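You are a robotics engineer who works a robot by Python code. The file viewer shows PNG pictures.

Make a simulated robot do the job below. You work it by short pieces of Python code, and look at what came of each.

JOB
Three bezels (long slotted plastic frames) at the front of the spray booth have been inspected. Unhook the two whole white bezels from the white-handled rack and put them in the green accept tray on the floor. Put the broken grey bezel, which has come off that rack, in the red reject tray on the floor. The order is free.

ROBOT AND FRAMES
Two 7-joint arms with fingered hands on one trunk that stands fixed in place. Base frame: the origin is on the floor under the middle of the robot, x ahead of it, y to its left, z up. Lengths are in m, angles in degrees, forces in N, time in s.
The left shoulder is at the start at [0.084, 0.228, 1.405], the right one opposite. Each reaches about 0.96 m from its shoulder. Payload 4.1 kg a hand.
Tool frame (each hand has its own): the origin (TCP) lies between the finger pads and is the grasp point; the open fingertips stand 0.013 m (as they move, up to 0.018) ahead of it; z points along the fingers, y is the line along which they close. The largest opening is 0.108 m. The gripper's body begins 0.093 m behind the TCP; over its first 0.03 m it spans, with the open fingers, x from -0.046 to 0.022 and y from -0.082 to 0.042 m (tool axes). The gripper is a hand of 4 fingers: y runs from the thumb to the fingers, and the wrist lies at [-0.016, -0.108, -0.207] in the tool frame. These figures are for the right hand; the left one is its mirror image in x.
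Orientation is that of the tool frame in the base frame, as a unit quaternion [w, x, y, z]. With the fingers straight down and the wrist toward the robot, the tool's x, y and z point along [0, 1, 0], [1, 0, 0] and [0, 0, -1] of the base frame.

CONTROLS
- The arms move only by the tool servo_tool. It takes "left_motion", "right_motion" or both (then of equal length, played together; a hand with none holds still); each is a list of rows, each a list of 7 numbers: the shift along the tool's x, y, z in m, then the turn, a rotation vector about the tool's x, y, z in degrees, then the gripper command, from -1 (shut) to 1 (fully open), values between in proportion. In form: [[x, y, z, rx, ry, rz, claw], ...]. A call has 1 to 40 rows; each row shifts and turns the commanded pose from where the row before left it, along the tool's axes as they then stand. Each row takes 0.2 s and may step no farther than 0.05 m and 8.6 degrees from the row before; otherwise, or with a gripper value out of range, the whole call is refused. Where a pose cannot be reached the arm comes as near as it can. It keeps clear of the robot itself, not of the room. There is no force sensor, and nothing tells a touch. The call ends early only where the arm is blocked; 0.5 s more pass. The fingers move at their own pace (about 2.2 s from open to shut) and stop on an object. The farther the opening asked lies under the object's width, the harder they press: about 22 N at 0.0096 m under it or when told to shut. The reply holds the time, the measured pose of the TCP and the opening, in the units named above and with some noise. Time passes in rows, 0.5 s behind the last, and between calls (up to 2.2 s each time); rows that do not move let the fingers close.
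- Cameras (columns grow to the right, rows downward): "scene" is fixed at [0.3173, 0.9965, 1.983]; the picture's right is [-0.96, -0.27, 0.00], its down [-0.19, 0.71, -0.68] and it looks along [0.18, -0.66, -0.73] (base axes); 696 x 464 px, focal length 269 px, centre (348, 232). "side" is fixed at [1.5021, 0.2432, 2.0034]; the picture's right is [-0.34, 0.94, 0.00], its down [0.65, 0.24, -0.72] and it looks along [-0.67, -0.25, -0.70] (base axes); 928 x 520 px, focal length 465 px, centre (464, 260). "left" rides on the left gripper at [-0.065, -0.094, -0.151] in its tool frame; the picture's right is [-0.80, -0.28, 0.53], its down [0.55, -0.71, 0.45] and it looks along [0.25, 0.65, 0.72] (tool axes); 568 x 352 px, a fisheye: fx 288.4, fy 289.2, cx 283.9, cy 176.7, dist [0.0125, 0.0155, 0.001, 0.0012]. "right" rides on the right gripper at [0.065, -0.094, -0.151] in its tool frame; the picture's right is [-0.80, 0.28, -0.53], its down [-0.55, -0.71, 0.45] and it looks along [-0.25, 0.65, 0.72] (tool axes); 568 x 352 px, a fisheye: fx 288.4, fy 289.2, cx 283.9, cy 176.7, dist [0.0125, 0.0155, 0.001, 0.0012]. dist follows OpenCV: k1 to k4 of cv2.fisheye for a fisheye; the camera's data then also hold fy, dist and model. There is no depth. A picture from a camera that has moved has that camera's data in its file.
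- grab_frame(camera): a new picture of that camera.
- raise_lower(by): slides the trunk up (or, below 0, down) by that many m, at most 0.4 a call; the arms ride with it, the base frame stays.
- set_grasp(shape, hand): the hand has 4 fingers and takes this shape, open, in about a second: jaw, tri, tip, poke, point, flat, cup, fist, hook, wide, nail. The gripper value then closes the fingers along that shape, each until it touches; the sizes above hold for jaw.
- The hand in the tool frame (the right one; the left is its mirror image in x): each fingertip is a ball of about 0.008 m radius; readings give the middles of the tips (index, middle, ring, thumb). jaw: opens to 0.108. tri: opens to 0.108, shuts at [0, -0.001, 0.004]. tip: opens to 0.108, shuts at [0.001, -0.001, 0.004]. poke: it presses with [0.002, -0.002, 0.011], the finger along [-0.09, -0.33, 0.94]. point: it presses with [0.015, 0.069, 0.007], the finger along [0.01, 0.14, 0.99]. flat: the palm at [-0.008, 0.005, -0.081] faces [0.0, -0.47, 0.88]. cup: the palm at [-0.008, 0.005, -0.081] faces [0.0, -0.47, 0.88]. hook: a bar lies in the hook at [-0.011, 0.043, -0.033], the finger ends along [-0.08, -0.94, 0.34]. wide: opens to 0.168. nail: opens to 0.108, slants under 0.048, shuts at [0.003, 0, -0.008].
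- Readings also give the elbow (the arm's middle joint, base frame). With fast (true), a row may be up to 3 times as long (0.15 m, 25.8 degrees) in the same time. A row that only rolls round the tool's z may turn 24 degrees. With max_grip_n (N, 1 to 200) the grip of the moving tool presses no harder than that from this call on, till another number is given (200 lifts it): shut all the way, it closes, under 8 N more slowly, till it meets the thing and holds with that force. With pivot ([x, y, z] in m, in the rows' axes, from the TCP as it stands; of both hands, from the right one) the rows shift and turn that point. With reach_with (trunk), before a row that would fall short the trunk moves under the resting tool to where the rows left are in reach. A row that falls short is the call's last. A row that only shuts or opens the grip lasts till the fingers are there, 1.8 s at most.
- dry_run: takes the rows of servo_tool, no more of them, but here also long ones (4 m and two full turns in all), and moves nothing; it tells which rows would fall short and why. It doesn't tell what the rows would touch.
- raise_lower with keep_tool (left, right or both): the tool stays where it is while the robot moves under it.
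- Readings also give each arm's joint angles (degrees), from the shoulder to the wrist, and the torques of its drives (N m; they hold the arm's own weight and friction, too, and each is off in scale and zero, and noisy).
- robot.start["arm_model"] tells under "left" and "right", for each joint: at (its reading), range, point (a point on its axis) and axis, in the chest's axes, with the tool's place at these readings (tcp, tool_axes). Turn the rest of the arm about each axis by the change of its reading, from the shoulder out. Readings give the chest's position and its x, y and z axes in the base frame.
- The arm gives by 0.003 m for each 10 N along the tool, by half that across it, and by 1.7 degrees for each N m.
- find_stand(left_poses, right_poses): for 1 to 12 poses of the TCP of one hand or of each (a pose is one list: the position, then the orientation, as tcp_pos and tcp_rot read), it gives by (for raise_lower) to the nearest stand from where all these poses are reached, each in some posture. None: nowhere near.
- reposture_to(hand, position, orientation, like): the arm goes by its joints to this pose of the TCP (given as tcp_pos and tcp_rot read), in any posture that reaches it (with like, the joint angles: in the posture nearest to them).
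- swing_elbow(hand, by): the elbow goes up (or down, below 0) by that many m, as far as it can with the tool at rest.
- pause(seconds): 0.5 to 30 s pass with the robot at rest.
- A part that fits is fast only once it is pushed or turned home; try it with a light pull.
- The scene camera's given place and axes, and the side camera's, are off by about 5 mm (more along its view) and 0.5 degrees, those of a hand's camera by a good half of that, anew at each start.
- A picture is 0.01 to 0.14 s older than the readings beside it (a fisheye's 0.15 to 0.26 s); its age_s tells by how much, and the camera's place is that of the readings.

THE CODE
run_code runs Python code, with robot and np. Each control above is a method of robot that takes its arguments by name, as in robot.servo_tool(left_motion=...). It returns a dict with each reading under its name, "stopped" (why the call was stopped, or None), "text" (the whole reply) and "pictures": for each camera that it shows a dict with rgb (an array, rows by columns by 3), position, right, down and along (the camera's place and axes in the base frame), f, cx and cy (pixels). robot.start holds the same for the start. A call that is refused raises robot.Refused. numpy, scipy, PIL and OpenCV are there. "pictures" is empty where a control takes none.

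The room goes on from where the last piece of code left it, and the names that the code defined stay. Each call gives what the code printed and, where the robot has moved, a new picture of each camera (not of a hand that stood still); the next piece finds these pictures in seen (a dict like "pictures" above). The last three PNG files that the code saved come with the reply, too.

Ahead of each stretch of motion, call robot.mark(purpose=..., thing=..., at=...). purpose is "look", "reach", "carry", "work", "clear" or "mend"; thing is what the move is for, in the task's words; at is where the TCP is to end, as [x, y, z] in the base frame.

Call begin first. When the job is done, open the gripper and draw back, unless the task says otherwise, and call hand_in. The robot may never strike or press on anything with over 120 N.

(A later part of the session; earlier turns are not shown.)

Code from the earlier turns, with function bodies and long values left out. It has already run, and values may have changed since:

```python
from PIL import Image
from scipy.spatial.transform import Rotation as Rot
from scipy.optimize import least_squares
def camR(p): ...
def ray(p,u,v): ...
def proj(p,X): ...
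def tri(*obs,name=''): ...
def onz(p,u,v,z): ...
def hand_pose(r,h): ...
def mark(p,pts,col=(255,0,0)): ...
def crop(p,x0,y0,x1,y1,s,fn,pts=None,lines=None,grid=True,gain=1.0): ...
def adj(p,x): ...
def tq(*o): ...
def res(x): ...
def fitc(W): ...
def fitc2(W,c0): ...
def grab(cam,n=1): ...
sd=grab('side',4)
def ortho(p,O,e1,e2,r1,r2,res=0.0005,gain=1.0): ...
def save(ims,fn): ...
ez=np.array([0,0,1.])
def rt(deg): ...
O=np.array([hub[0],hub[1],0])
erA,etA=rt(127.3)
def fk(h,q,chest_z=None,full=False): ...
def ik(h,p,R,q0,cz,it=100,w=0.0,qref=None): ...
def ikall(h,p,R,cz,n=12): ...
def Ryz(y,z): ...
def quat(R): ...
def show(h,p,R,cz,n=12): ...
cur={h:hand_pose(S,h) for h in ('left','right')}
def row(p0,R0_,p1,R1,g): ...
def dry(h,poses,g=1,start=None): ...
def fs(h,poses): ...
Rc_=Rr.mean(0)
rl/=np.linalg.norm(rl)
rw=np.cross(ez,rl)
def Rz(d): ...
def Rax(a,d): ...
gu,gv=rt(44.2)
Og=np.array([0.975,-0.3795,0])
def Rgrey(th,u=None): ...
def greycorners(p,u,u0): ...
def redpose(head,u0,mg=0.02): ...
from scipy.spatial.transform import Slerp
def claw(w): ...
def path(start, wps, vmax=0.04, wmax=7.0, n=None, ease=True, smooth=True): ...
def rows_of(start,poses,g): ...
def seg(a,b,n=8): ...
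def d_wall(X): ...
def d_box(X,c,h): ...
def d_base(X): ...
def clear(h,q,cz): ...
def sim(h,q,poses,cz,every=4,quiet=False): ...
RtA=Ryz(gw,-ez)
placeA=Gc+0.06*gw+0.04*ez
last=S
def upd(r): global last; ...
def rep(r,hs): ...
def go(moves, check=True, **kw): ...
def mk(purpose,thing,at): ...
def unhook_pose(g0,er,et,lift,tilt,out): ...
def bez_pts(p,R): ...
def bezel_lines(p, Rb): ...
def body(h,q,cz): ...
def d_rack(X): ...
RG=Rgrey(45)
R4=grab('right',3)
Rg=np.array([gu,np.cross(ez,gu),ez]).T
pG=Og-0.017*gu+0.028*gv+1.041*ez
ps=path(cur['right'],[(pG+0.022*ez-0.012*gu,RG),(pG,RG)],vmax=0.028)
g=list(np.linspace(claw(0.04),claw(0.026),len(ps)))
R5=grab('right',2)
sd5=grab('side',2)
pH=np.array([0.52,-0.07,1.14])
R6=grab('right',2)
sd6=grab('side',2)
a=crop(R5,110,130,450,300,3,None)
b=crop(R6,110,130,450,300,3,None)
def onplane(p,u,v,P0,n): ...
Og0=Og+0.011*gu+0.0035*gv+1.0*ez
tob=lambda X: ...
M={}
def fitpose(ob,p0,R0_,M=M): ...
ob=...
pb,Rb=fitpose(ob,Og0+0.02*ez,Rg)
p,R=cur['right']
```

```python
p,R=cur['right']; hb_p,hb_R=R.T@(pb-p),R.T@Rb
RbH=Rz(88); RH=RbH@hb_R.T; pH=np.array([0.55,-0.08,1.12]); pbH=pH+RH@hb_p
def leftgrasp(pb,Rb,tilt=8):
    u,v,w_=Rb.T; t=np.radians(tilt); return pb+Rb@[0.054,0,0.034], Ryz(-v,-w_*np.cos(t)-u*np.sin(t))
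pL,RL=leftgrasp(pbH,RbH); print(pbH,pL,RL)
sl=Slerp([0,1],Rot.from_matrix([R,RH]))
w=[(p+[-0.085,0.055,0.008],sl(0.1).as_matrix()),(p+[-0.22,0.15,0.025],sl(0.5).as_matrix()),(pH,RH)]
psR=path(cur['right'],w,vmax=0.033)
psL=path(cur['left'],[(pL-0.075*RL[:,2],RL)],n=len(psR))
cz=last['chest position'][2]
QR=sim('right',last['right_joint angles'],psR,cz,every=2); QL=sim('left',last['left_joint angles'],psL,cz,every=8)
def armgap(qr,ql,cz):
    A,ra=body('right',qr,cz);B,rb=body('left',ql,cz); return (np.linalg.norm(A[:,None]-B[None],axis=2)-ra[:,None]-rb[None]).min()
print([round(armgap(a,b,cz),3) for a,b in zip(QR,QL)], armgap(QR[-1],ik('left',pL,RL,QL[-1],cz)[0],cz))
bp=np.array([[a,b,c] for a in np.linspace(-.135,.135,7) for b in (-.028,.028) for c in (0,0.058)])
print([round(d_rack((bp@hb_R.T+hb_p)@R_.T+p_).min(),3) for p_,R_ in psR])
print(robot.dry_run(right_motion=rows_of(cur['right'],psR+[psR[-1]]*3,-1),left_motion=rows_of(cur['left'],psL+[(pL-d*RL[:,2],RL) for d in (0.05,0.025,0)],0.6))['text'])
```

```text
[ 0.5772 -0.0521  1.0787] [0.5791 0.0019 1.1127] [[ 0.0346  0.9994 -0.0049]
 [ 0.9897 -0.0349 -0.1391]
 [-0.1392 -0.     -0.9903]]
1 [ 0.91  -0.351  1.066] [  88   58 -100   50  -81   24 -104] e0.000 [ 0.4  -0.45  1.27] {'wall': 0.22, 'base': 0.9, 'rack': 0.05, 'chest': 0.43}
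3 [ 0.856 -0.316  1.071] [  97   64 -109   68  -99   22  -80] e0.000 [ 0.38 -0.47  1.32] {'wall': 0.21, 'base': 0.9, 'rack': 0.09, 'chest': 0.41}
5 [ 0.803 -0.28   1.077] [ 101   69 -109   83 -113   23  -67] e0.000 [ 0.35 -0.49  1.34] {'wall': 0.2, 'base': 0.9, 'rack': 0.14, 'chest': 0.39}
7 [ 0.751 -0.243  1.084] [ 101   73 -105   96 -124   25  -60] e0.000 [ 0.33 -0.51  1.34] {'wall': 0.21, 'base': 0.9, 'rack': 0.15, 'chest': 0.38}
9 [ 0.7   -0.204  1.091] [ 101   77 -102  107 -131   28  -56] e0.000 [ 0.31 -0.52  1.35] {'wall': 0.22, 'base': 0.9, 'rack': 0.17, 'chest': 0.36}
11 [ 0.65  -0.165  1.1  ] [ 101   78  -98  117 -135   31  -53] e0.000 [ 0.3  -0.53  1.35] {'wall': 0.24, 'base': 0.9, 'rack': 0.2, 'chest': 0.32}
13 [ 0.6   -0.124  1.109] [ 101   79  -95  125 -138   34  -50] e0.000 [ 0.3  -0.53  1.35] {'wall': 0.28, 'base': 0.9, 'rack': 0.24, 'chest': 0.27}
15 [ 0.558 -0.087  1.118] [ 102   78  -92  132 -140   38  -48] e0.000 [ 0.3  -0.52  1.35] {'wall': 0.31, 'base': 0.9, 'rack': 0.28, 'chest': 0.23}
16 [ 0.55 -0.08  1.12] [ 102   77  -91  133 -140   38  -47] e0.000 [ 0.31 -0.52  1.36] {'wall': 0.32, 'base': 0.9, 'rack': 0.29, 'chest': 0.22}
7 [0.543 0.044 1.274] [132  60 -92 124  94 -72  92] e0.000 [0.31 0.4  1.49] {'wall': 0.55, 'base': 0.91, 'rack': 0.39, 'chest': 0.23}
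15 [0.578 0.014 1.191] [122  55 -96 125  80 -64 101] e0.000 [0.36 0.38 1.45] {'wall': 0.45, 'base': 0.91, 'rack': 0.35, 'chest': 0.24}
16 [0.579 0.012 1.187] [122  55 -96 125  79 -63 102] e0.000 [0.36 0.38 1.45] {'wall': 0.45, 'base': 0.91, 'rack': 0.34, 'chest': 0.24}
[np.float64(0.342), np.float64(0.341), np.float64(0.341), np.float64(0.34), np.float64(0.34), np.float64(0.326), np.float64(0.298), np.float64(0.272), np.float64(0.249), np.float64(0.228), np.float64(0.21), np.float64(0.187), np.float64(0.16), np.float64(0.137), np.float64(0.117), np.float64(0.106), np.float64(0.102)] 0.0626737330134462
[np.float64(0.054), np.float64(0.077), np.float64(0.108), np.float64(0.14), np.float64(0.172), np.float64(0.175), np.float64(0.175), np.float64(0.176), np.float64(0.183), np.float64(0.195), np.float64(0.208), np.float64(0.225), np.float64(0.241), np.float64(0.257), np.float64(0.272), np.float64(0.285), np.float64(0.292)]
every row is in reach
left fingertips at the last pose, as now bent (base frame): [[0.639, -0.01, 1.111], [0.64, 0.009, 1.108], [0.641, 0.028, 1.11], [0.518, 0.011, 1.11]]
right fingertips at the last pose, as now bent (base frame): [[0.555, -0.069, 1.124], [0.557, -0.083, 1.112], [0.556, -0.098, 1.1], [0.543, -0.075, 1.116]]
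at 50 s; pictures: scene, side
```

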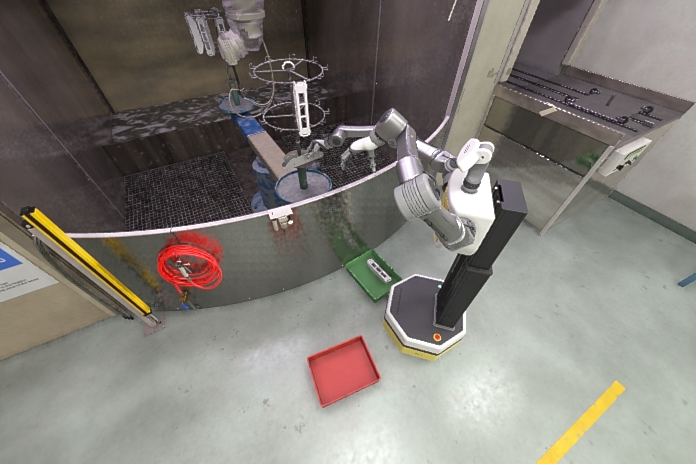

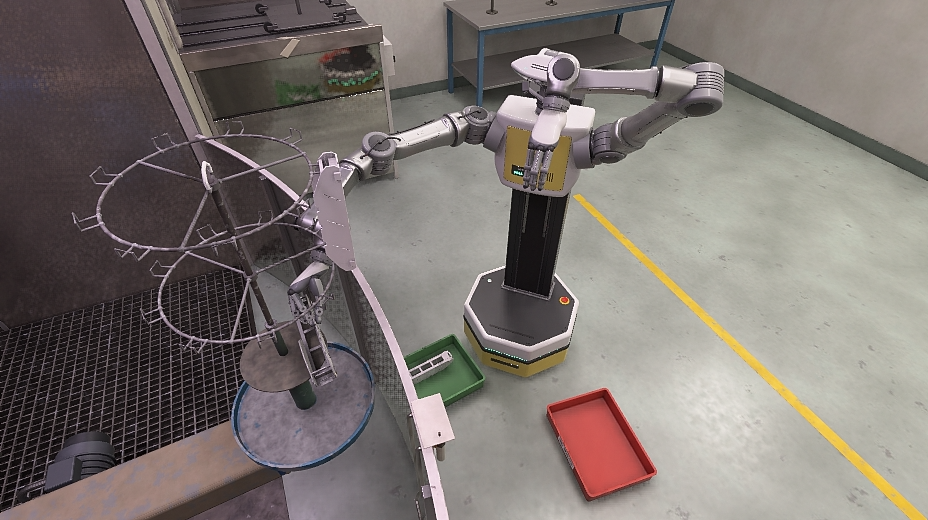

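```python
r=go({'right':(psR,-1),'left':(psL,np.linspace(1,claw(0.088),len(psL)))})
R7=grab('right',2); sd7=grab('side',2); L7=grab('left',2); sc7=grab('scene',2)
p,R=cur['right']; pb,Rb=p+R@hb_p,R@hb_R
print(last['right_fingertips'])
crop(R7,90,130,450,310,3,'a.png',lines=bezel_lines(pb,Rb))
crop(sd7,430,170,570,290,8,'b.png',lines=bezel_lines(pb,Rb))
crop(L7,200,100,568,352,3,'c.png',lines=bezel_lines(pb,Rb))
```

```text
t 54.2 stopped None chest [0.0048, 0.0002, 1.1932]
right [0.5492, -0.0791, 1.1187] [-0.207, 0.659, 0.631, 0.353] w 0.0 q [103.7, 77.1, -92.3, 133.8, -141.2, 38.9, -45.0] elbow [0.3046, -0.5181, 1.3606]
left [0.5794, 0.0125, 1.1881] [0.05, 0.717, 0.693, -0.047] w 0.0867 q [122.1, 55.8, -95.6, 125.6, 79.2, -64.2, 102.1] elbow [0.3601, 0.3829, 1.4457]
["left joints allow a turn about the tool's z of: [240.0, -130.0]", "right joints allow a turn about the tool's z of: [350.0, -160.0]"]
 err right [-0.0008  0.0009 -0.0013] 0.31
 err left [-0.      0.0002  0.0011] 0.41
[[0.0092, 0.0052, 0.0053], [-0.0097, 0.0057, 0.0029], [-0.0271, 0.0054, -0.0014], [0.0005, -0.0079, 0.0031]]
at 54 s; pictures: scene, right, left, side, a.png, b.png, c.png
```

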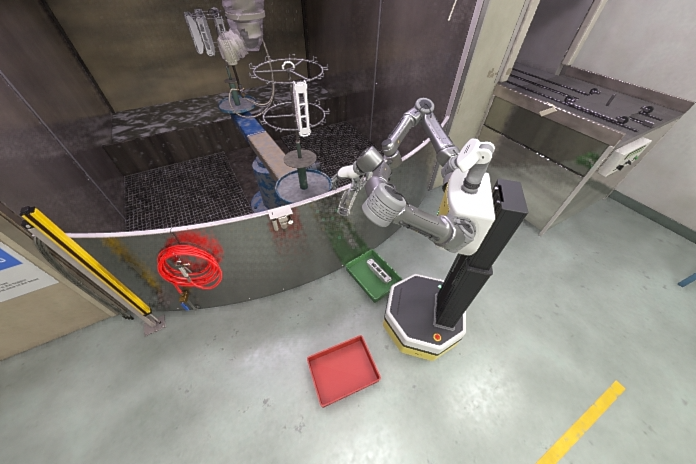

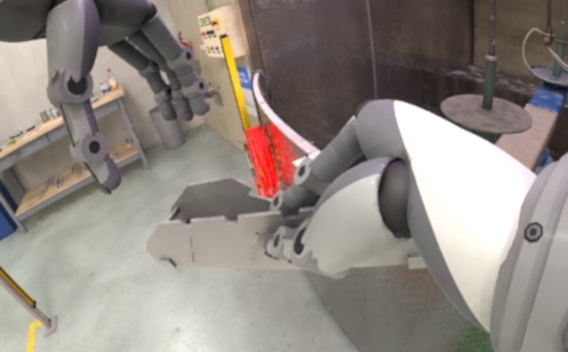

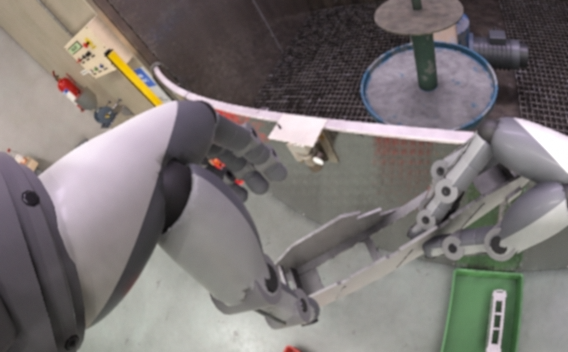

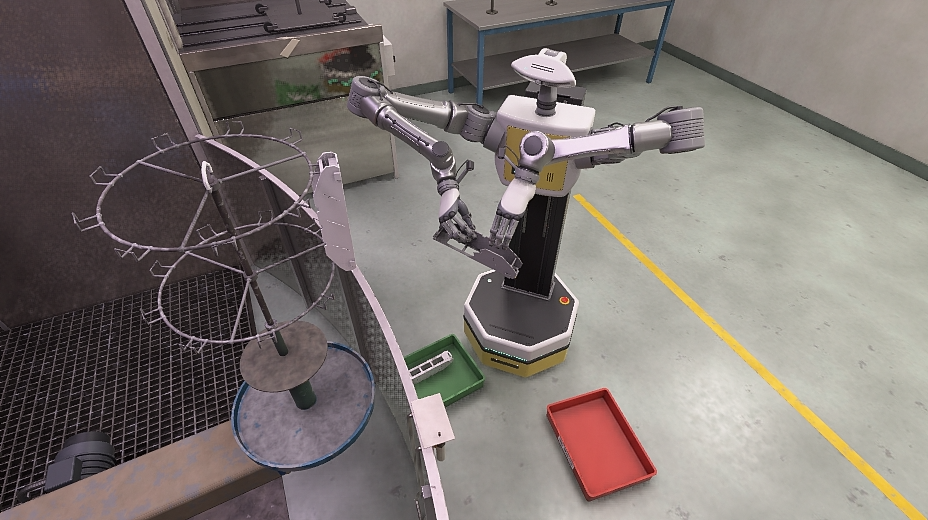

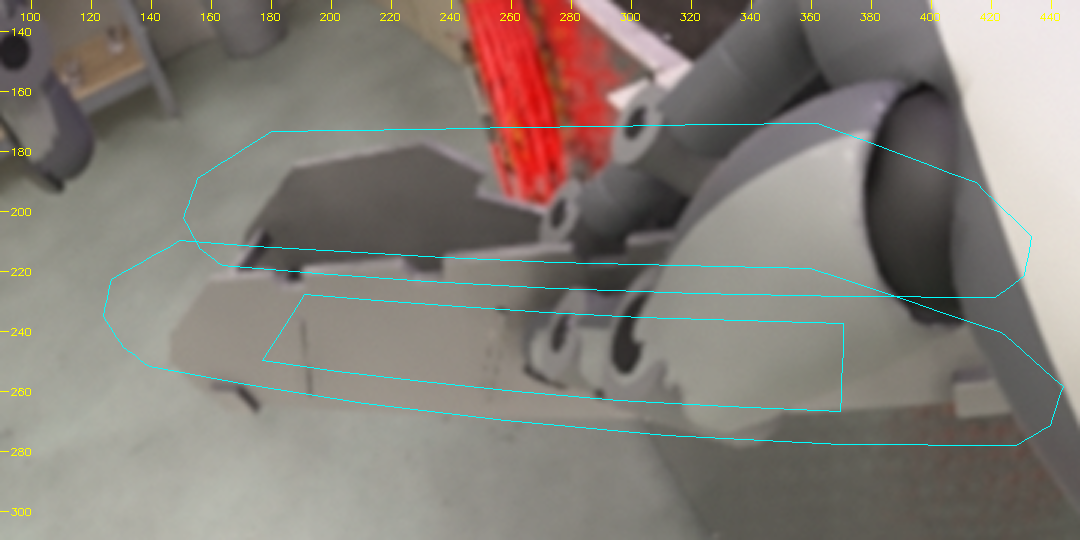

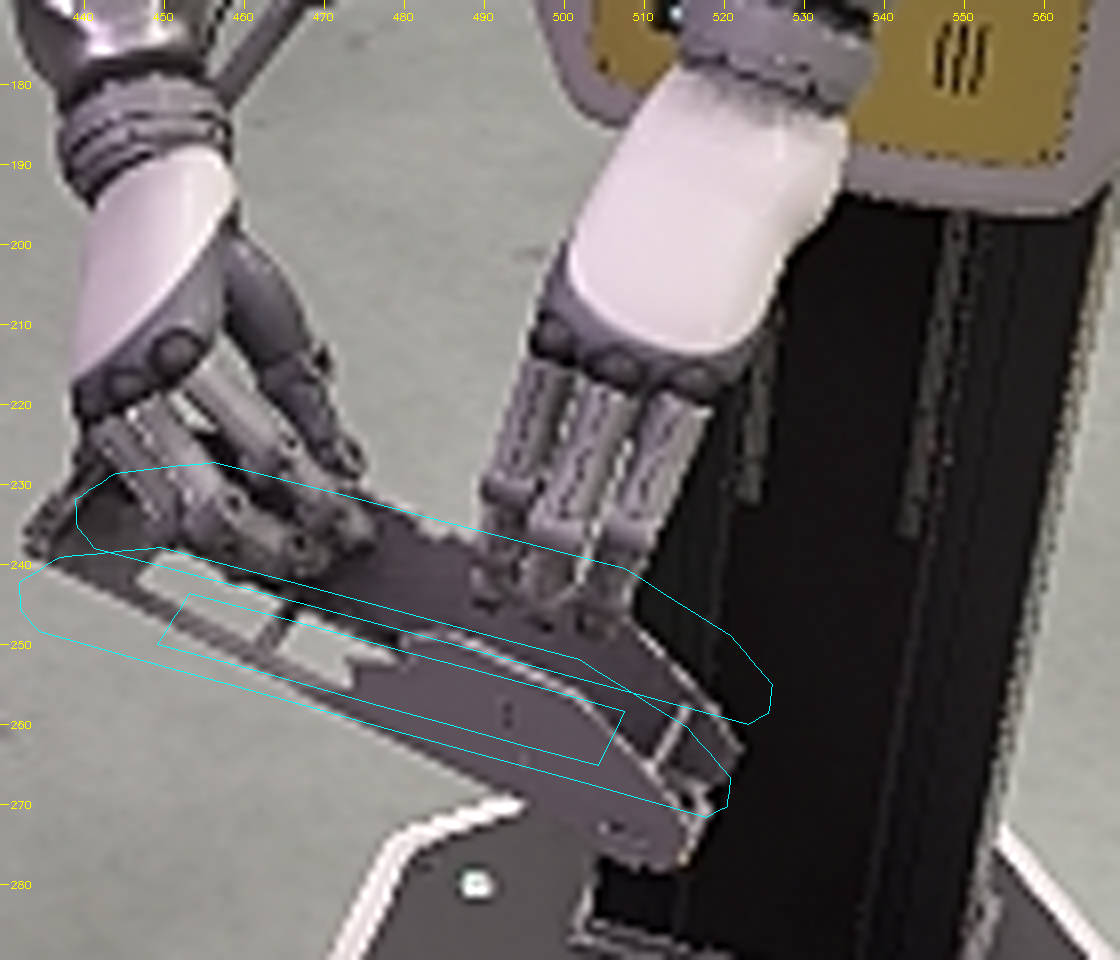

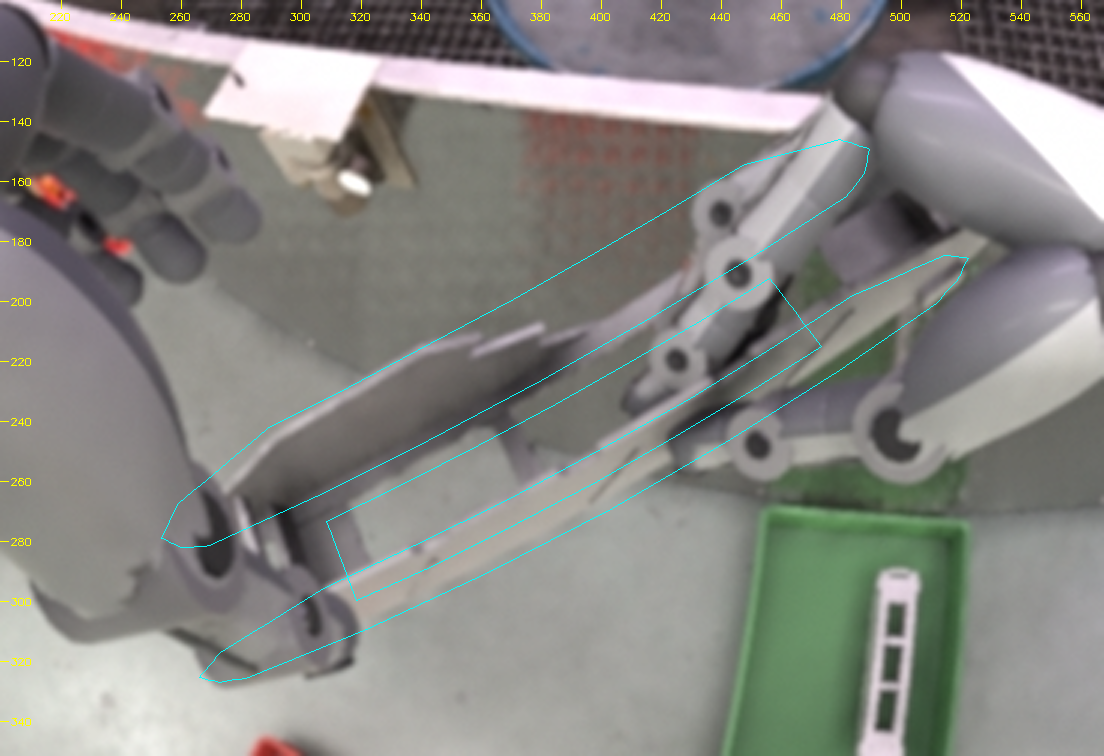

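```python
ob=[(R7,n,uv) for n,uv in dict(n1a=(180,219),n1b=(190.5,218.5),n2a=(224.5,217),n2b=(237.5,216),n3a=(280,211),f1=(188,184.5),f2=(232,177.5),f3=(252,187.5),f4=(249,193)).items()]
ob+=[(L7,n,uv) for n,uv in dict(f2=(341,215),f1=(291,245),f3=(359,212),f4=(357,218),f5=(380,208.5)).items()]
ob+=[(sd7,n,uv) for n,uv in dict(cl=(510.5,266),cr=(515.3,257.5),b1l=(463,250.5),b1r=(466,246),f1=(501,256),f2=(487,249)).items()]
pb,Rb=fitpose(ob,pb,Rb)
print(pb,Rb,Rot.from_matrix(Rb).as_euler('ZYX',degrees=True))
print('TCP in bezel frame',Rb.T@(p-pb),[Rb.T@(p+R@np.array(t)-pb) for t in last['right_fingertips']])
crop(R7,90,130,450,310,3,'a.png',lines=bezel_lines(pb,Rb))
crop(sd7,430,210,570,290,8,'b.png',lines=bezel_lines(pb,Rb))
crop(L7,200,130,568,352,3,'c.png',lines=bezel_lines(pb,Rb))
R8=grab('right',1); print(np.abs(R8['rgb'][170:270,140:260].astype(float)-R7['rgb'][170:270,140:260]).mean())
for tilt in (0,4,8):
    pL,RL=leftgrasp(pb,Rb,tilt); ql=ik('left',pL,RL,last['left_joint angles'],cz)[0]; print(tilt,pL,RL[:,2],armgap(last['right_joint angles'],ql,cz))
```

```text
res [ 0.5  0.3 -0.2 -0.  -0.1  0.1 -0.5  0.9  1.2 -0.5 -0.3 -0.2 -1.2 -0.7 -0.2 -1.6  0.4  2.4 -2.7  0.6 -1.  -1.5  0.5 -0.7  0.1  0.7  1.6  0.9 -1.3  0.8  0.6
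 -0.9 -3.   0.6 -1.3 -1.1  0.9  3.1 -2.3  1.9]
[ 0.5763 -0.0585  1.0758] [[ 0.0915 -0.9931  0.0739]
 [ 0.98    0.1029  0.1701]
 [-0.1766  0.0569  0.9826]] [84.6682 10.1705  3.3133]
TCP in bezel frame [-0.0302  0.0272  0.0367] [array([-0.0211,  0.0227,  0.0427]), array([-0.0334,  0.0196,  0.0284]), array([-0.0463,  0.0179,  0.0162]), array([-0.0269,  0.0344,  0.0337])]
1.9446666666666668
0 [0.5837 0.0002 1.0997] [-0.0739 -0.1701 -0.9826] 0.07804016287137663
4 [0.5837 0.0002 1.0997] [-0.0801 -0.2381 -0.9679] 0.08806363814072682
8 [0.5837 0.0002 1.0997] [-0.0859 -0.3049 -0.9485] 0.0983092344797008
at 54 s; pictures: a.png, b.png, c.png
```

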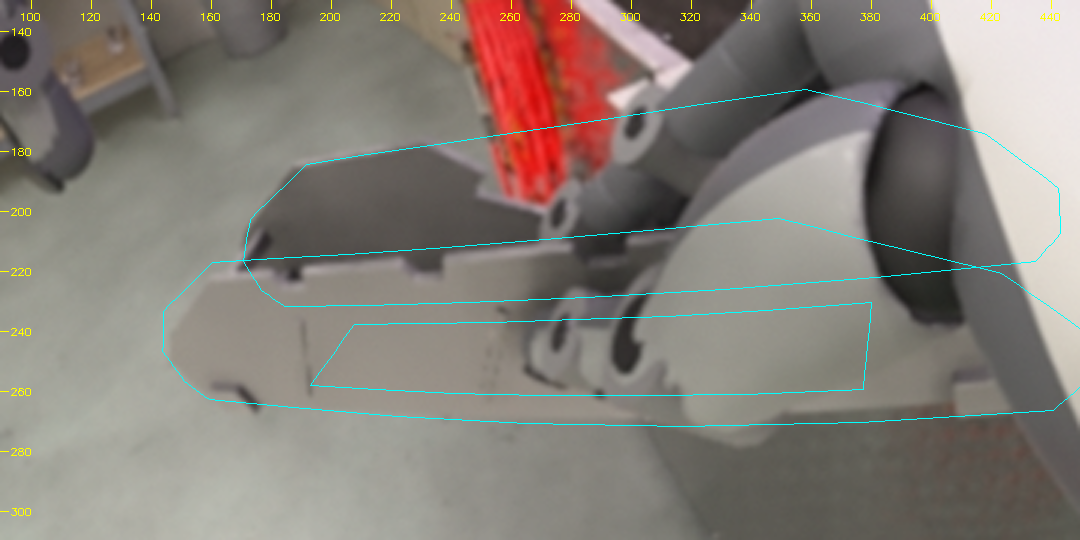

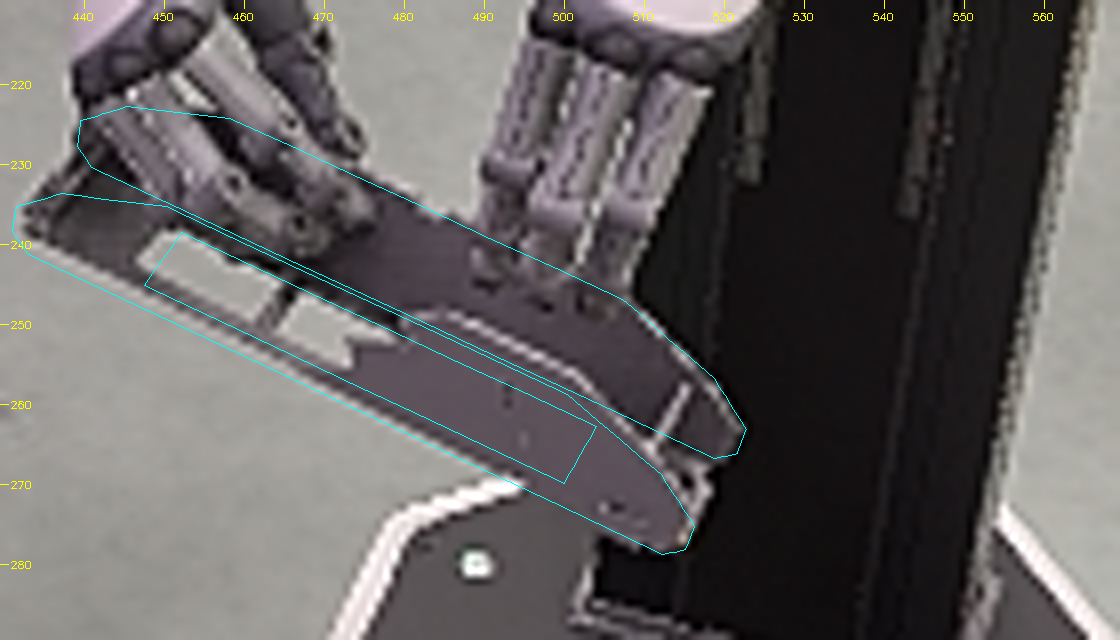

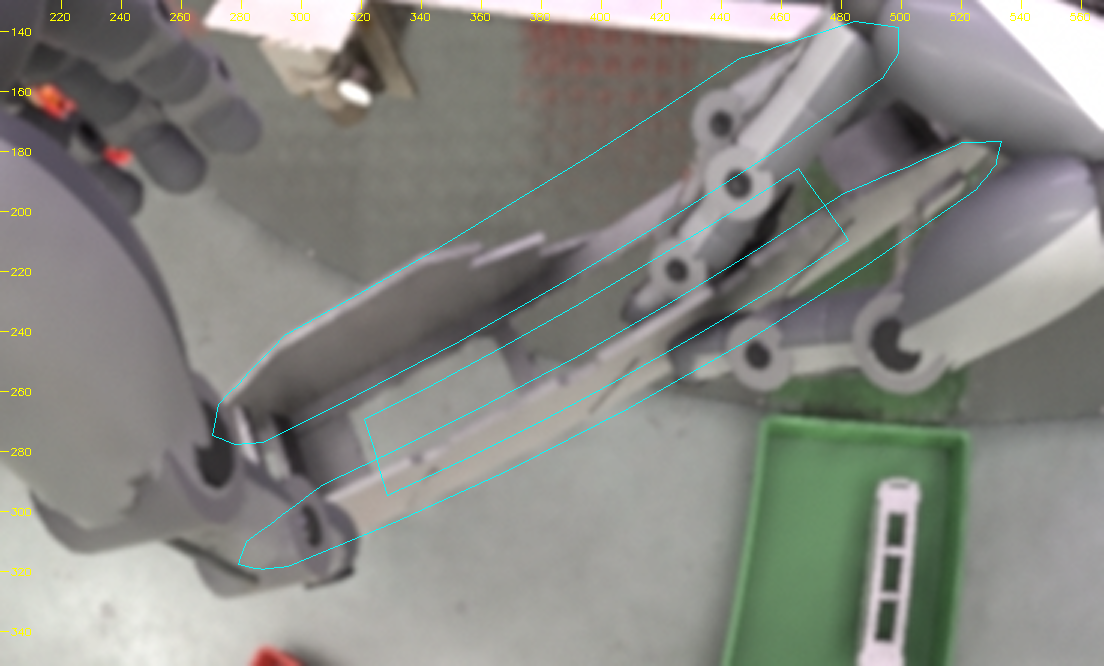

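```python
u_,v_,w_=Rb.T
pL=pb+Rb@[0.049,0.0005,0.032]; RL=Ryz(-v_,-w_)
mk('reach','broken grey bezel (left hand takes it over from the right)',pL)
ps=path(cur['left'],[(pL+0.04*w_,RL),(pL,RL)],vmax=0.03)
g=[claw(0.088)]*(len(ps)-2)+[claw(0.08),claw(0.072)]
r=go({'left':(ps+[ps[-1]],g+[-1])},max_grip_n=22)
R9=grab('right',2); sd9=grab('side',2); L9=grab('left',2)
print(last['left_fingertips'],last['right_fingertips'])
crop(R9,60,60,450,310,3,'a.png',lines=bezel_lines(pb,Rb))
crop(sd9,430,200,570,290,8,'b.png',lines=bezel_lines(pb,Rb))
crop(L9,160,60,568,352,3,'c.png',lines=bezel_lines(pb,Rb))
```

```text
t 57.1 stopped None chest [0.0045, -0.0006, 1.1929]
left [0.5801, -0.0042, 1.0966] [0.038, 0.738, 0.668, -0.088] w 0.0499 q [112.1, 52.3, -98.1, 126.3, 69.1, -58.3, 105.2] elbow [0.3974, 0.3827, 1.3957]
["left joints allow a turn about the tool's z of: [50.0, -130.0]"]
 err left [-0.0025  0.0008 -0.002 ] 0.37
[[-0.0091, 0.0314, 0.0035], [0.01, 0.0322, 0.0037], [0.0267, 0.0327, 0.0005], [0.003, -0.0311, 0.0029]] [[0.0097, 0.0072, 0.0064], [-0.0097, 0.0057, 0.0029], [-0.0272, 0.0048, -0.0023], [0.0012, -0.0069, 0.0032]]
at 57 s; pictures: scene, left, side, a.png, b.png, c.png
```

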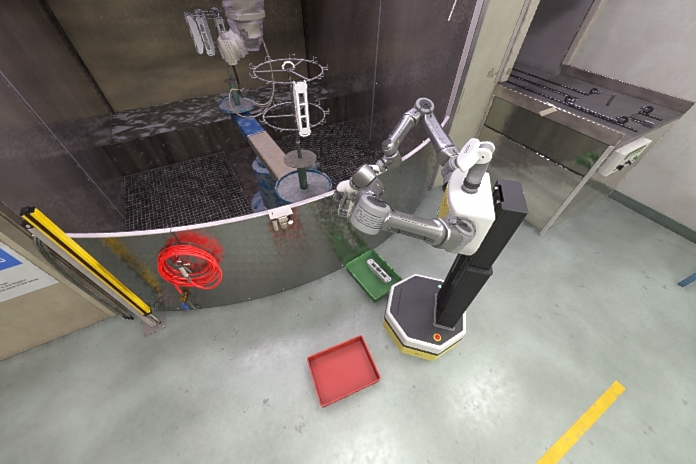

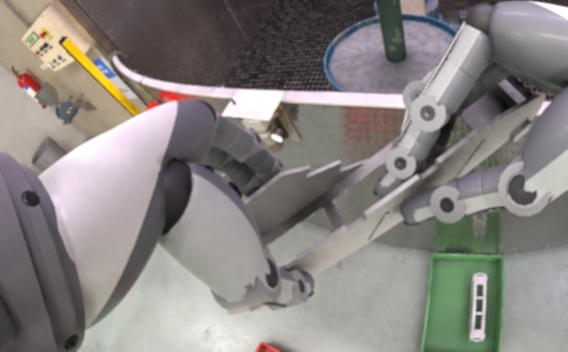

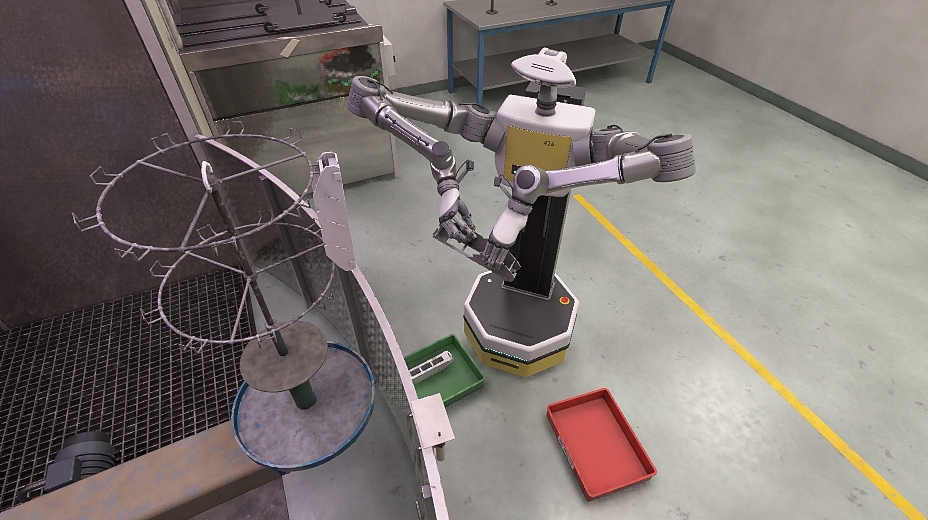

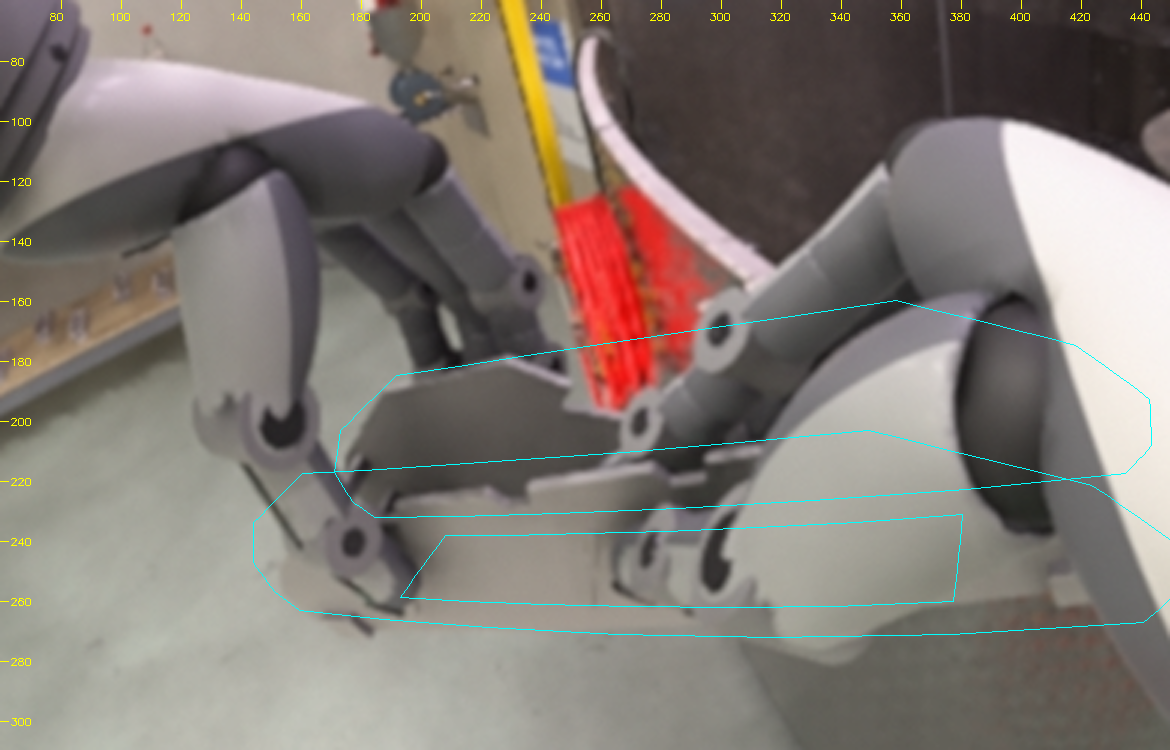

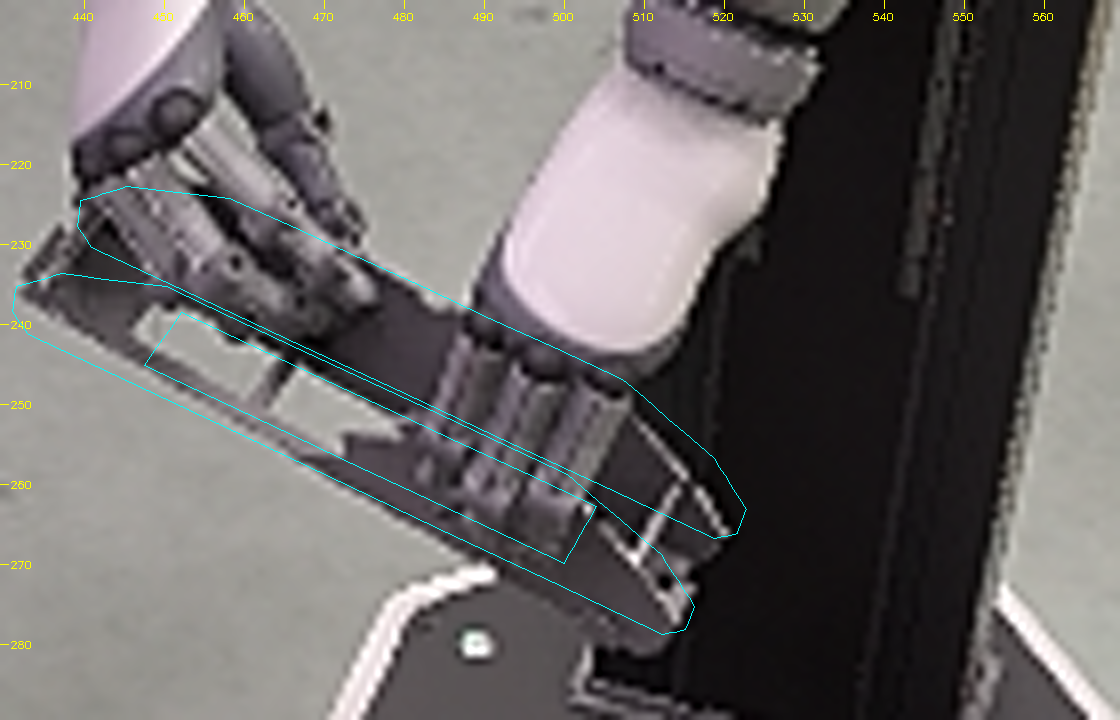

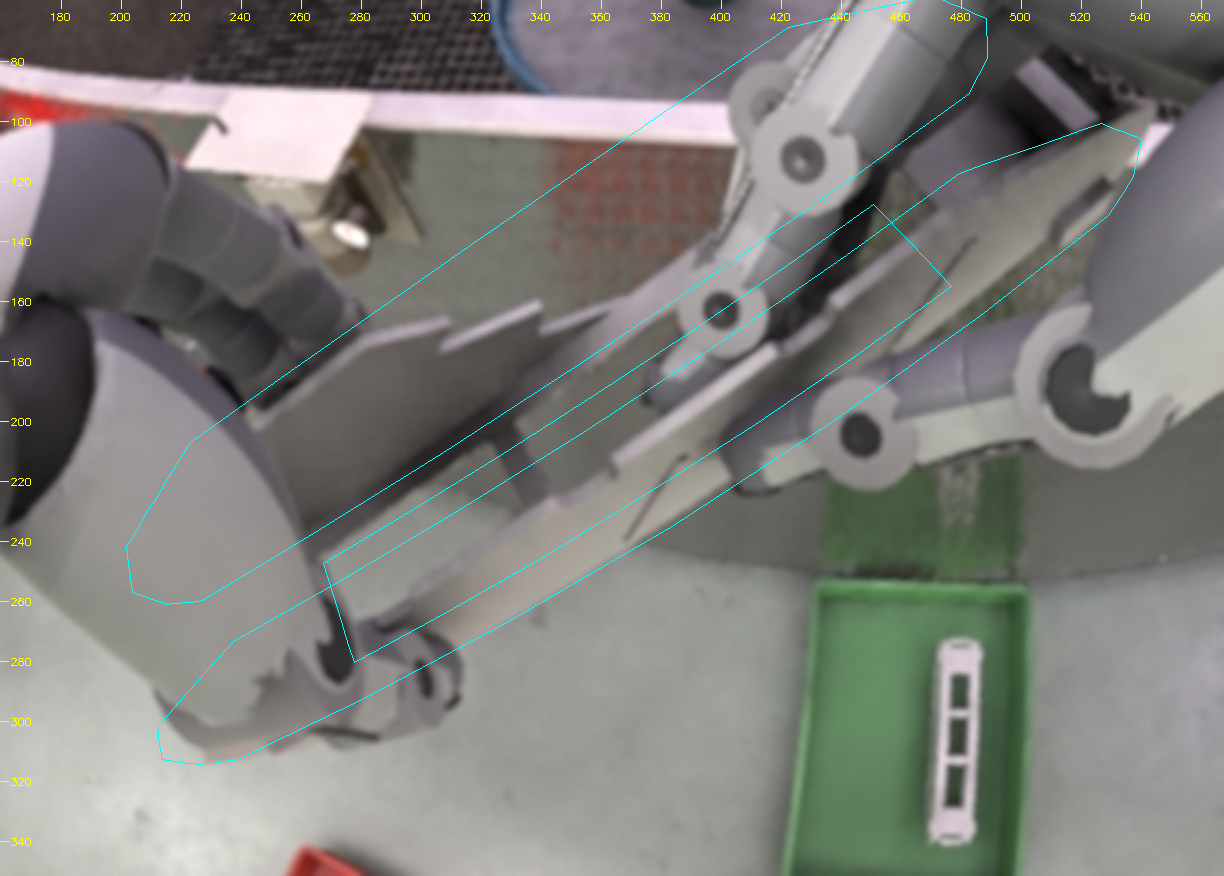

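```python
cz=last['chest position'][2]
pA=O+0.198*erA+1.408*ez; RA=Ryz(-etA,-erA)
for czA in (1.37,1.42):
    dz=czA-cz; p,R=cur['right']
    preA=pA+0.09*erA
    w=[(p+0.065*w_-0.025*u_,R),(np.array([0.62,-0.2,1.2]),Slerp([0,1],Rot.from_matrix([R,RA]))(0.3).as_matrix()),(preA-dz*ez,RA)]
    psR=path(cur['right'],w,vmax=0.035,wmax=7.5); print(czA,len(psR))
    QR=sim('right',last['right_joint angles'],psR,cz,every=5)
    gA=(pA,RA)
    w2=[(pA,RA),unhook_pose(gA,erA,etA,0.026,6,0.003),unhook_pose(gA,erA,etA,0.027,11,0.065),(np.array([0.58,-0.22,1.25]),Slerp([0,1],Rot.from_matrix([RA,RtA]))(0.65).as_matrix()),(placeA+(czA-0.62+0.14)*ez,RtA),(placeA+(czA-0.62)*ez,RtA)]
    sim('right',QR[-1],path((preA,RA),w2),czA,every=3)
    print(dry('right',w+[(a-dz*ez,b) for a,b in w2])['text'].split('\n')[0])
```

```text
1.37 23
4 [ 0.567 -0.131  1.194] [ 124   83 -107  123 -111   33  -83] e0.000 [ 0.25 -0.52  1.42] {'wall': 0.38, 'base': 0.91, 'rack': 0.25, 'chest': 0.24}
9 [ 0.638 -0.2    1.203] [ 131   76 -114  112 -109   44 -115] e0.000 [ 0.27 -0.48  1.45] {'wall': 0.38, 'base': 0.91, 'rack': 0.18, 'chest': 0.29}
14 [ 0.712 -0.199  1.214] [ 133   57 -119  102 -122   56 -126] e0.000 [ 0.33 -0.38  1.49] {'wall': 0.38, 'base': 0.91, 'rack': 0.14, 'chest': 0.3}
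19 [ 0.797 -0.195  1.226] [ 130   39 -127   90 -137   62 -139] e0.000 [ 0.38 -0.28  1.47] {'wall': 0.34, 'base': 0.91, 'rack': 0.11, 'chest': 0.3}
22 [ 0.837 -0.191  1.231] [ 127   32 -131   82 -143   62 -144] e0.000 [ 0.4  -0.24  1.45] {'wall': 0.3, 'base': 0.91, 'rack': 0.1, 'chest': 0.31}
2 [ 0.89  -0.262  1.408] [ 122   35 -133   73 -147   52 -146] e0.000 [ 0.42 -0.27  1.6 ] {'wall': 0.44, 'base': 1.08, 'rack': 0.01, 'chest': 0.34}
5 [ 0.839 -0.193  1.438] [ 130   36 -129   77 -129   52 -153] e0.000 [ 0.38 -0.26  1.65] {'wall': 0.52, 'base': 1.09, 'rack': 0.09, 'chest': 0.31}
8 [ 0.745 -0.198  1.403] [ 136   48 -127   95 -118   49 -154] e0.000 [ 0.34 -0.33  1.68] {'wall': 0.54, 'base': 1.09, 'rack': 0.14, 'chest': 0.29}
11 [ 0.642 -0.21   1.322] [ 136   60 -127  113 -115   45 -148] e0.000 [ 0.31 -0.4   1.67] {'wall': 0.48, 'base': 1.09, 'rack': 0.2, 'chest': 0.28}
14 [ 0.57  -0.222  1.234] [ 130   69 -129  122 -116   36 -144] e0.000 [ 0.3  -0.46  1.63] {'wall': 0.42, 'base': 1.05, 'rack': 0.25, 'chest': 0.26}
17 [ 0.517 -0.241  1.135] [ 116   74 -128  127 -129   30 -136] e0.000 [ 0.3  -0.5   1.57] {'wall': 0.34, 'base': 0.95, 'rack': 0.3, 'chest': 0.23}
20 [ 0.477 -0.26   1.022] [  95   76 -124  124 -143   20 -130] e0.000 [ 0.32 -0.53  1.49] {'wall': 0.26, 'base': 0.84, 'rack': 0.34, 'chest': 0.23}
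23 [ 0.465 -0.266  0.909] [  76   69 -117  111 -151    9 -126] e0.000 [ 0.34 -0.53  1.4 ] {'wall': 0.19, 'base': 0.73, 'rack': 0.35, 'chest': 0.27}
26 [ 0.465 -0.266  0.804] [  58   61 -107   97 -159    7 -126] e0.000 [ 0.34 -0.52  1.3 ] {'wall': 0.16, 'base': 0.64, 'rack': 0.38, 'chest': 0.32}
27 [ 0.465 -0.266  0.79 ] [  57   60 -106   95 -160    6 -127] e0.000 [ 0.33 -0.52  1.29] {'wall': 0.16, 'base': 0.62, 'rack': 0.38, 'chest': 0.33}
every row is in reach
1.42 23
4 [ 0.567 -0.131  1.195] [ 124   83 -107  123 -111   33  -83] e0.000 [ 0.25 -0.52  1.42] {'wall': 0.38, 'base': 0.91, 'rack': 0.25, 'chest': 0.24}
9 [ 0.638 -0.2    1.2  ] [ 130   75 -114  112 -110   44 -115] e0.000 [ 0.27 -0.48  1.45] {'wall': 0.38, 'base': 0.91, 'rack': 0.18, 'chest': 0.29}
14 [ 0.712 -0.199  1.198] [ 131   56 -119  103 -124   56 -123] e0.000 [ 0.33 -0.38  1.48] {'wall': 0.36, 'base': 0.91, 'rack': 0.14, 'chest': 0.29}
19 [ 0.797 -0.195  1.188] [ 127   37 -127   91 -140   64 -134] e0.000 [ 0.39 -0.27  1.45] {'wall': 0.31, 'base': 0.91, 'rack': 0.12, 'chest': 0.3}
22 [ 0.837 -0.191  1.181] [ 123   29 -132   83 -146   65 -139] e0.000 [ 0.42 -0.23  1.42] {'wall': 0.25, 'base': 0.91, 'rack': 0.12, 'chest': 0.31}
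2 [ 0.891 -0.262  1.408] [ 118   33 -134   73 -151   55 -140] e0.000 [ 0.43 -0.26  1.63] {'wall': 0.44, 'base': 1.13, 'rack': 0.01, 'chest': 0.34}
5 [ 0.835 -0.193  1.438] [ 127   35 -130   80 -134   54 -146] e0.000 [ 0.4  -0.25  1.68] {'wall': 0.52, 'base': 1.14, 'rack': 0.09, 'chest': 0.31}
8 [ 0.737 -0.198  1.397] [ 132   47 -128   99 -125   50 -144] e0.000 [ 0.35 -0.32  1.71] {'wall': 0.53, 'base': 1.14, 'rack': 0.14, 'chest': 0.29}
11 [ 0.633 -0.211  1.311] [ 130   58 -127  116 -125   45 -136] e0.000 [ 0.33 -0.4   1.7 ] {'wall': 0.48, 'base': 1.12, 'rack': 0.21, 'chest': 0.28}
14 [ 0.559 -0.225  1.22 ] [ 121   67 -128  125 -130   36 -131] e0.000 [ 0.33 -0.46  1.65] {'wall': 0.41, 'base': 1.04, 'rack': 0.26, 'chest': 0.25}
17 [ 0.499 -0.249  1.116] [ 104   73 -126  127 -143   28 -126] e0.000 [ 0.32 -0.51  1.57] {'wall': 0.33, 'base': 0.93, 'rack': 0.31, 'chest': 0.22}
20 [ 0.466 -0.266  1.001] [  84   72 -122  117 -154   13 -121] e0.000 [ 0.33 -0.53  1.49] {'wall': 0.24, 'base': 0.82, 'rack': 0.33, 'chest': 0.25}
23 [ 0.465 -0.266  0.884] [  64   64 -111  103 -163    9 -120] e0.000 [ 0.34 -0.52  1.38] {'wall': 0.18, 'base': 0.71, 'rack': 0.36, 'chest': 0.3}
25 [ 0.465 -0.266  0.84 ] [  57   60 -107   96 -163    7 -123] e0.000 [ 0.34 -0.51  1.34] {'wall': 0.17, 'base': 0.67, 'rack': 0.37, 'chest': 0.33}
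every row is in reach
at 57 s; pictures: scene, side
```

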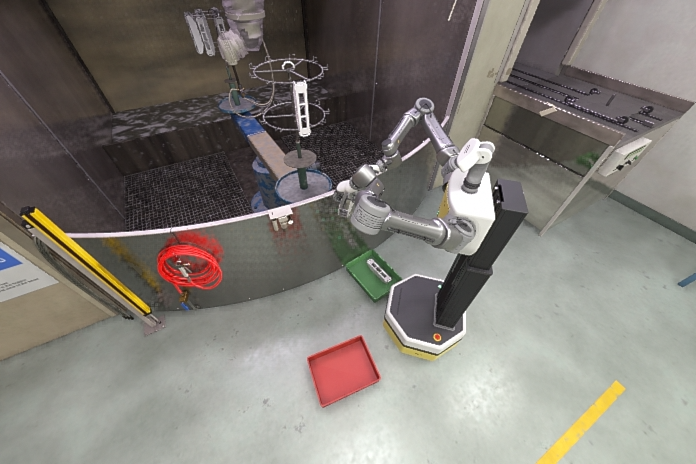

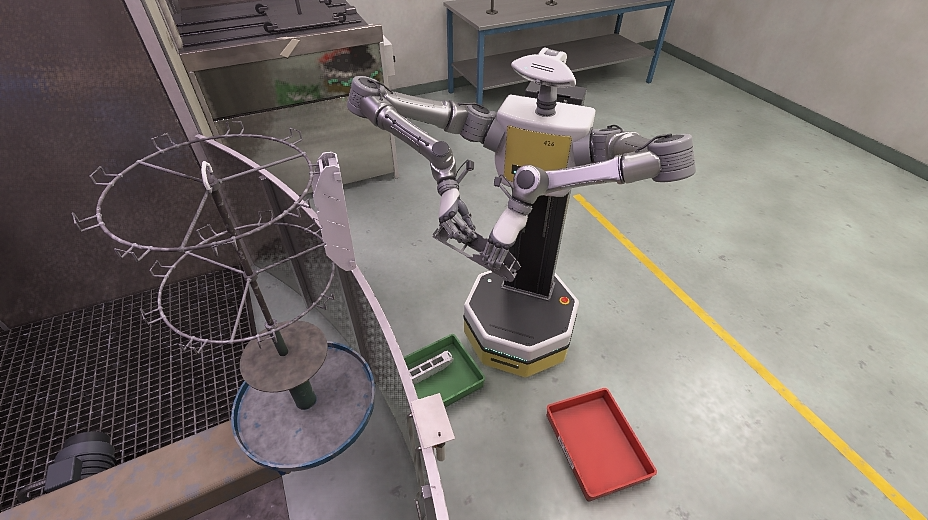

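```python
czA=1.37; dz=czA-cz; p,R=cur['right']; preA=pA+0.09*erA
w=[(p+0.065*w_-0.025*u_,R),(np.array([0.62,-0.2,1.2]),Slerp([0,1],Rot.from_matrix([R,RA]))(0.3).as_matrix()),(preA-dz*ez,RA)]
psR=[(p,R)]+path(cur['right'],w,vmax=0.035,wmax=7.5)
gR=[claw(0.032)]*5+list(np.linspace(claw(0.032),claw(0.088),len(psR)-5))
RtG=Ryz(-rw,-ez); placeG=Rc_+0.035*rl+0.037*ez
carryL=np.array([placeG[0],placeG[1],cz-0.43])
psL=[cur['left']]*4+path(cur['left'],[(np.array([0.56,0.18,1.02]),Slerp([0,1],Rot.from_matrix([cur['left'][1],RtG]))(0.35).as_matrix()),(carryL,RtG)],n=len(psR)-4)
QR=sim('right',last['right_joint angles'],psR,cz,quiet=True); QL=sim('left',last['left_joint angles'],psL,cz,every=6)
print([float(round(armgap(a,b,cz),2)) for a,b in zip(QR,QL)])
pl,Rl=cur['left']; lb_p,lb_R=Rl.T@(pb-pl),Rl.T@Rb
def gapb(q,pl,Rl):
    X,r_=body('right',q,cz); B=(bp@lb_R.T+lb_p)@Rl.T+pl; return (np.linalg.norm(X[:,None]-B[None],axis=2)-r_[:,None]).min()
print([float(round(gapb(q,*a),2)) for q,a in zip(QR,psL)])
mk('carry','broken grey bezel to above the red reject tray (left hand); the right hand lets go and heads for the last white bezel',carryL)
r=go({'right':(psR,gR),'left':(psL,-1)})
L10=grab('left',2); sd10=grab('side',2)
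pl,Rl=cur['left']; print(last['left_fingertips'])
crop(L10,160,60,568,352,3,'c.png',lines=bezel_lines(pl+Rl@lb_p,Rl@lb_R))
crop(sd10,560,250,740,420,6,'b.png',lines=bezel_lines(pl+Rl@lb_p,Rl@lb_R))
```

```text
5 [0.577 0.032 1.085] [ 110   57 -100  129   66  -55  101] e0.000 [0.39 0.41 1.38] {'wall': 0.38, 'base': 0.9, 'rack': 0.37, 'chest': 0.26}
11 [0.555 0.214 1.001] [  97   82 -110  135   55  -36   69] e0.000 [0.28 0.55 1.33] {'wall': 0.46, 'base': 0.84, 'rack': 0.54, 'chest': 0.28}
17 [0.527 0.377 0.886] [  96   91 -132  123   72   -9   18] e0.000 [0.23 0.58 1.31] {'wall': 0.57, 'base': 0.77, 'rack': 0.72, 'chest': 0.35}
23 [0.499 0.502 0.763] [ 54  88 -91  97 141 -26 -74] e0.000 [0.21 0.6  1.22] {'wall': 0.67, 'base': 0.7, 'rack': 0.85, 'chest': 0.42}
[0.07, 0.07, 0.08, 0.08, 0.1, 0.14, 0.18, 0.22, 0.26, 0.28, 0.31, 0.33, 0.34, 0.34, 0.34, 0.34, 0.34, 0.34, 0.34, 0.34, 0.34, 0.35, 0.35, 0.35]
[-0.01, -0.0, 0.02, 0.04, 0.06, 0.08, 0.12, 0.17, 0.21, 0.25, 0.27, 0.28, 0.3, 0.33, 0.35, 0.38, 0.41, 0.44, 0.48, 0.52, 0.56, 0.6, 0.63, 0.64]
t 64.4 stopped None chest [0.0057, 0.002, 1.1936]
right [0.8353, -0.1915, 1.2314] [0.634, 0.315, 0.632, -0.315] w 0.0907 q [127.2, 32.8, -130.0, 83.9, -143.8, 63.5, -144.4] elbow [0.3997, -0.2434, 1.4543]
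left [0.5025, 0.5002, 0.7636] [0.001, 0.946, 0.323, 0.001] w 0.0445 q [52.5, 89.0, -88.6, 98.1, 138.3, -25.4, -71.3] elbow [0.2045, 0.6033, 1.2182]
["left joints allow a turn about the tool's z of: [160.0, -40.0]", "right joints allow a turn about the tool's z of: [130.0, -20.0]"]
 err right [-0.0013 -0.0003  0.0005] 0.27
 err left [ 0.004  -0.002   0.0007] 0.18
[[-0.0089, 0.0311, 0.0044], [0.0098, 0.0318, 0.0043], [0.0277, 0.0303, 0.0004], [0.0034, -0.0305, 0.0031]]
at 64 s; pictures: scene, right, left, side, c.png, b.png
```

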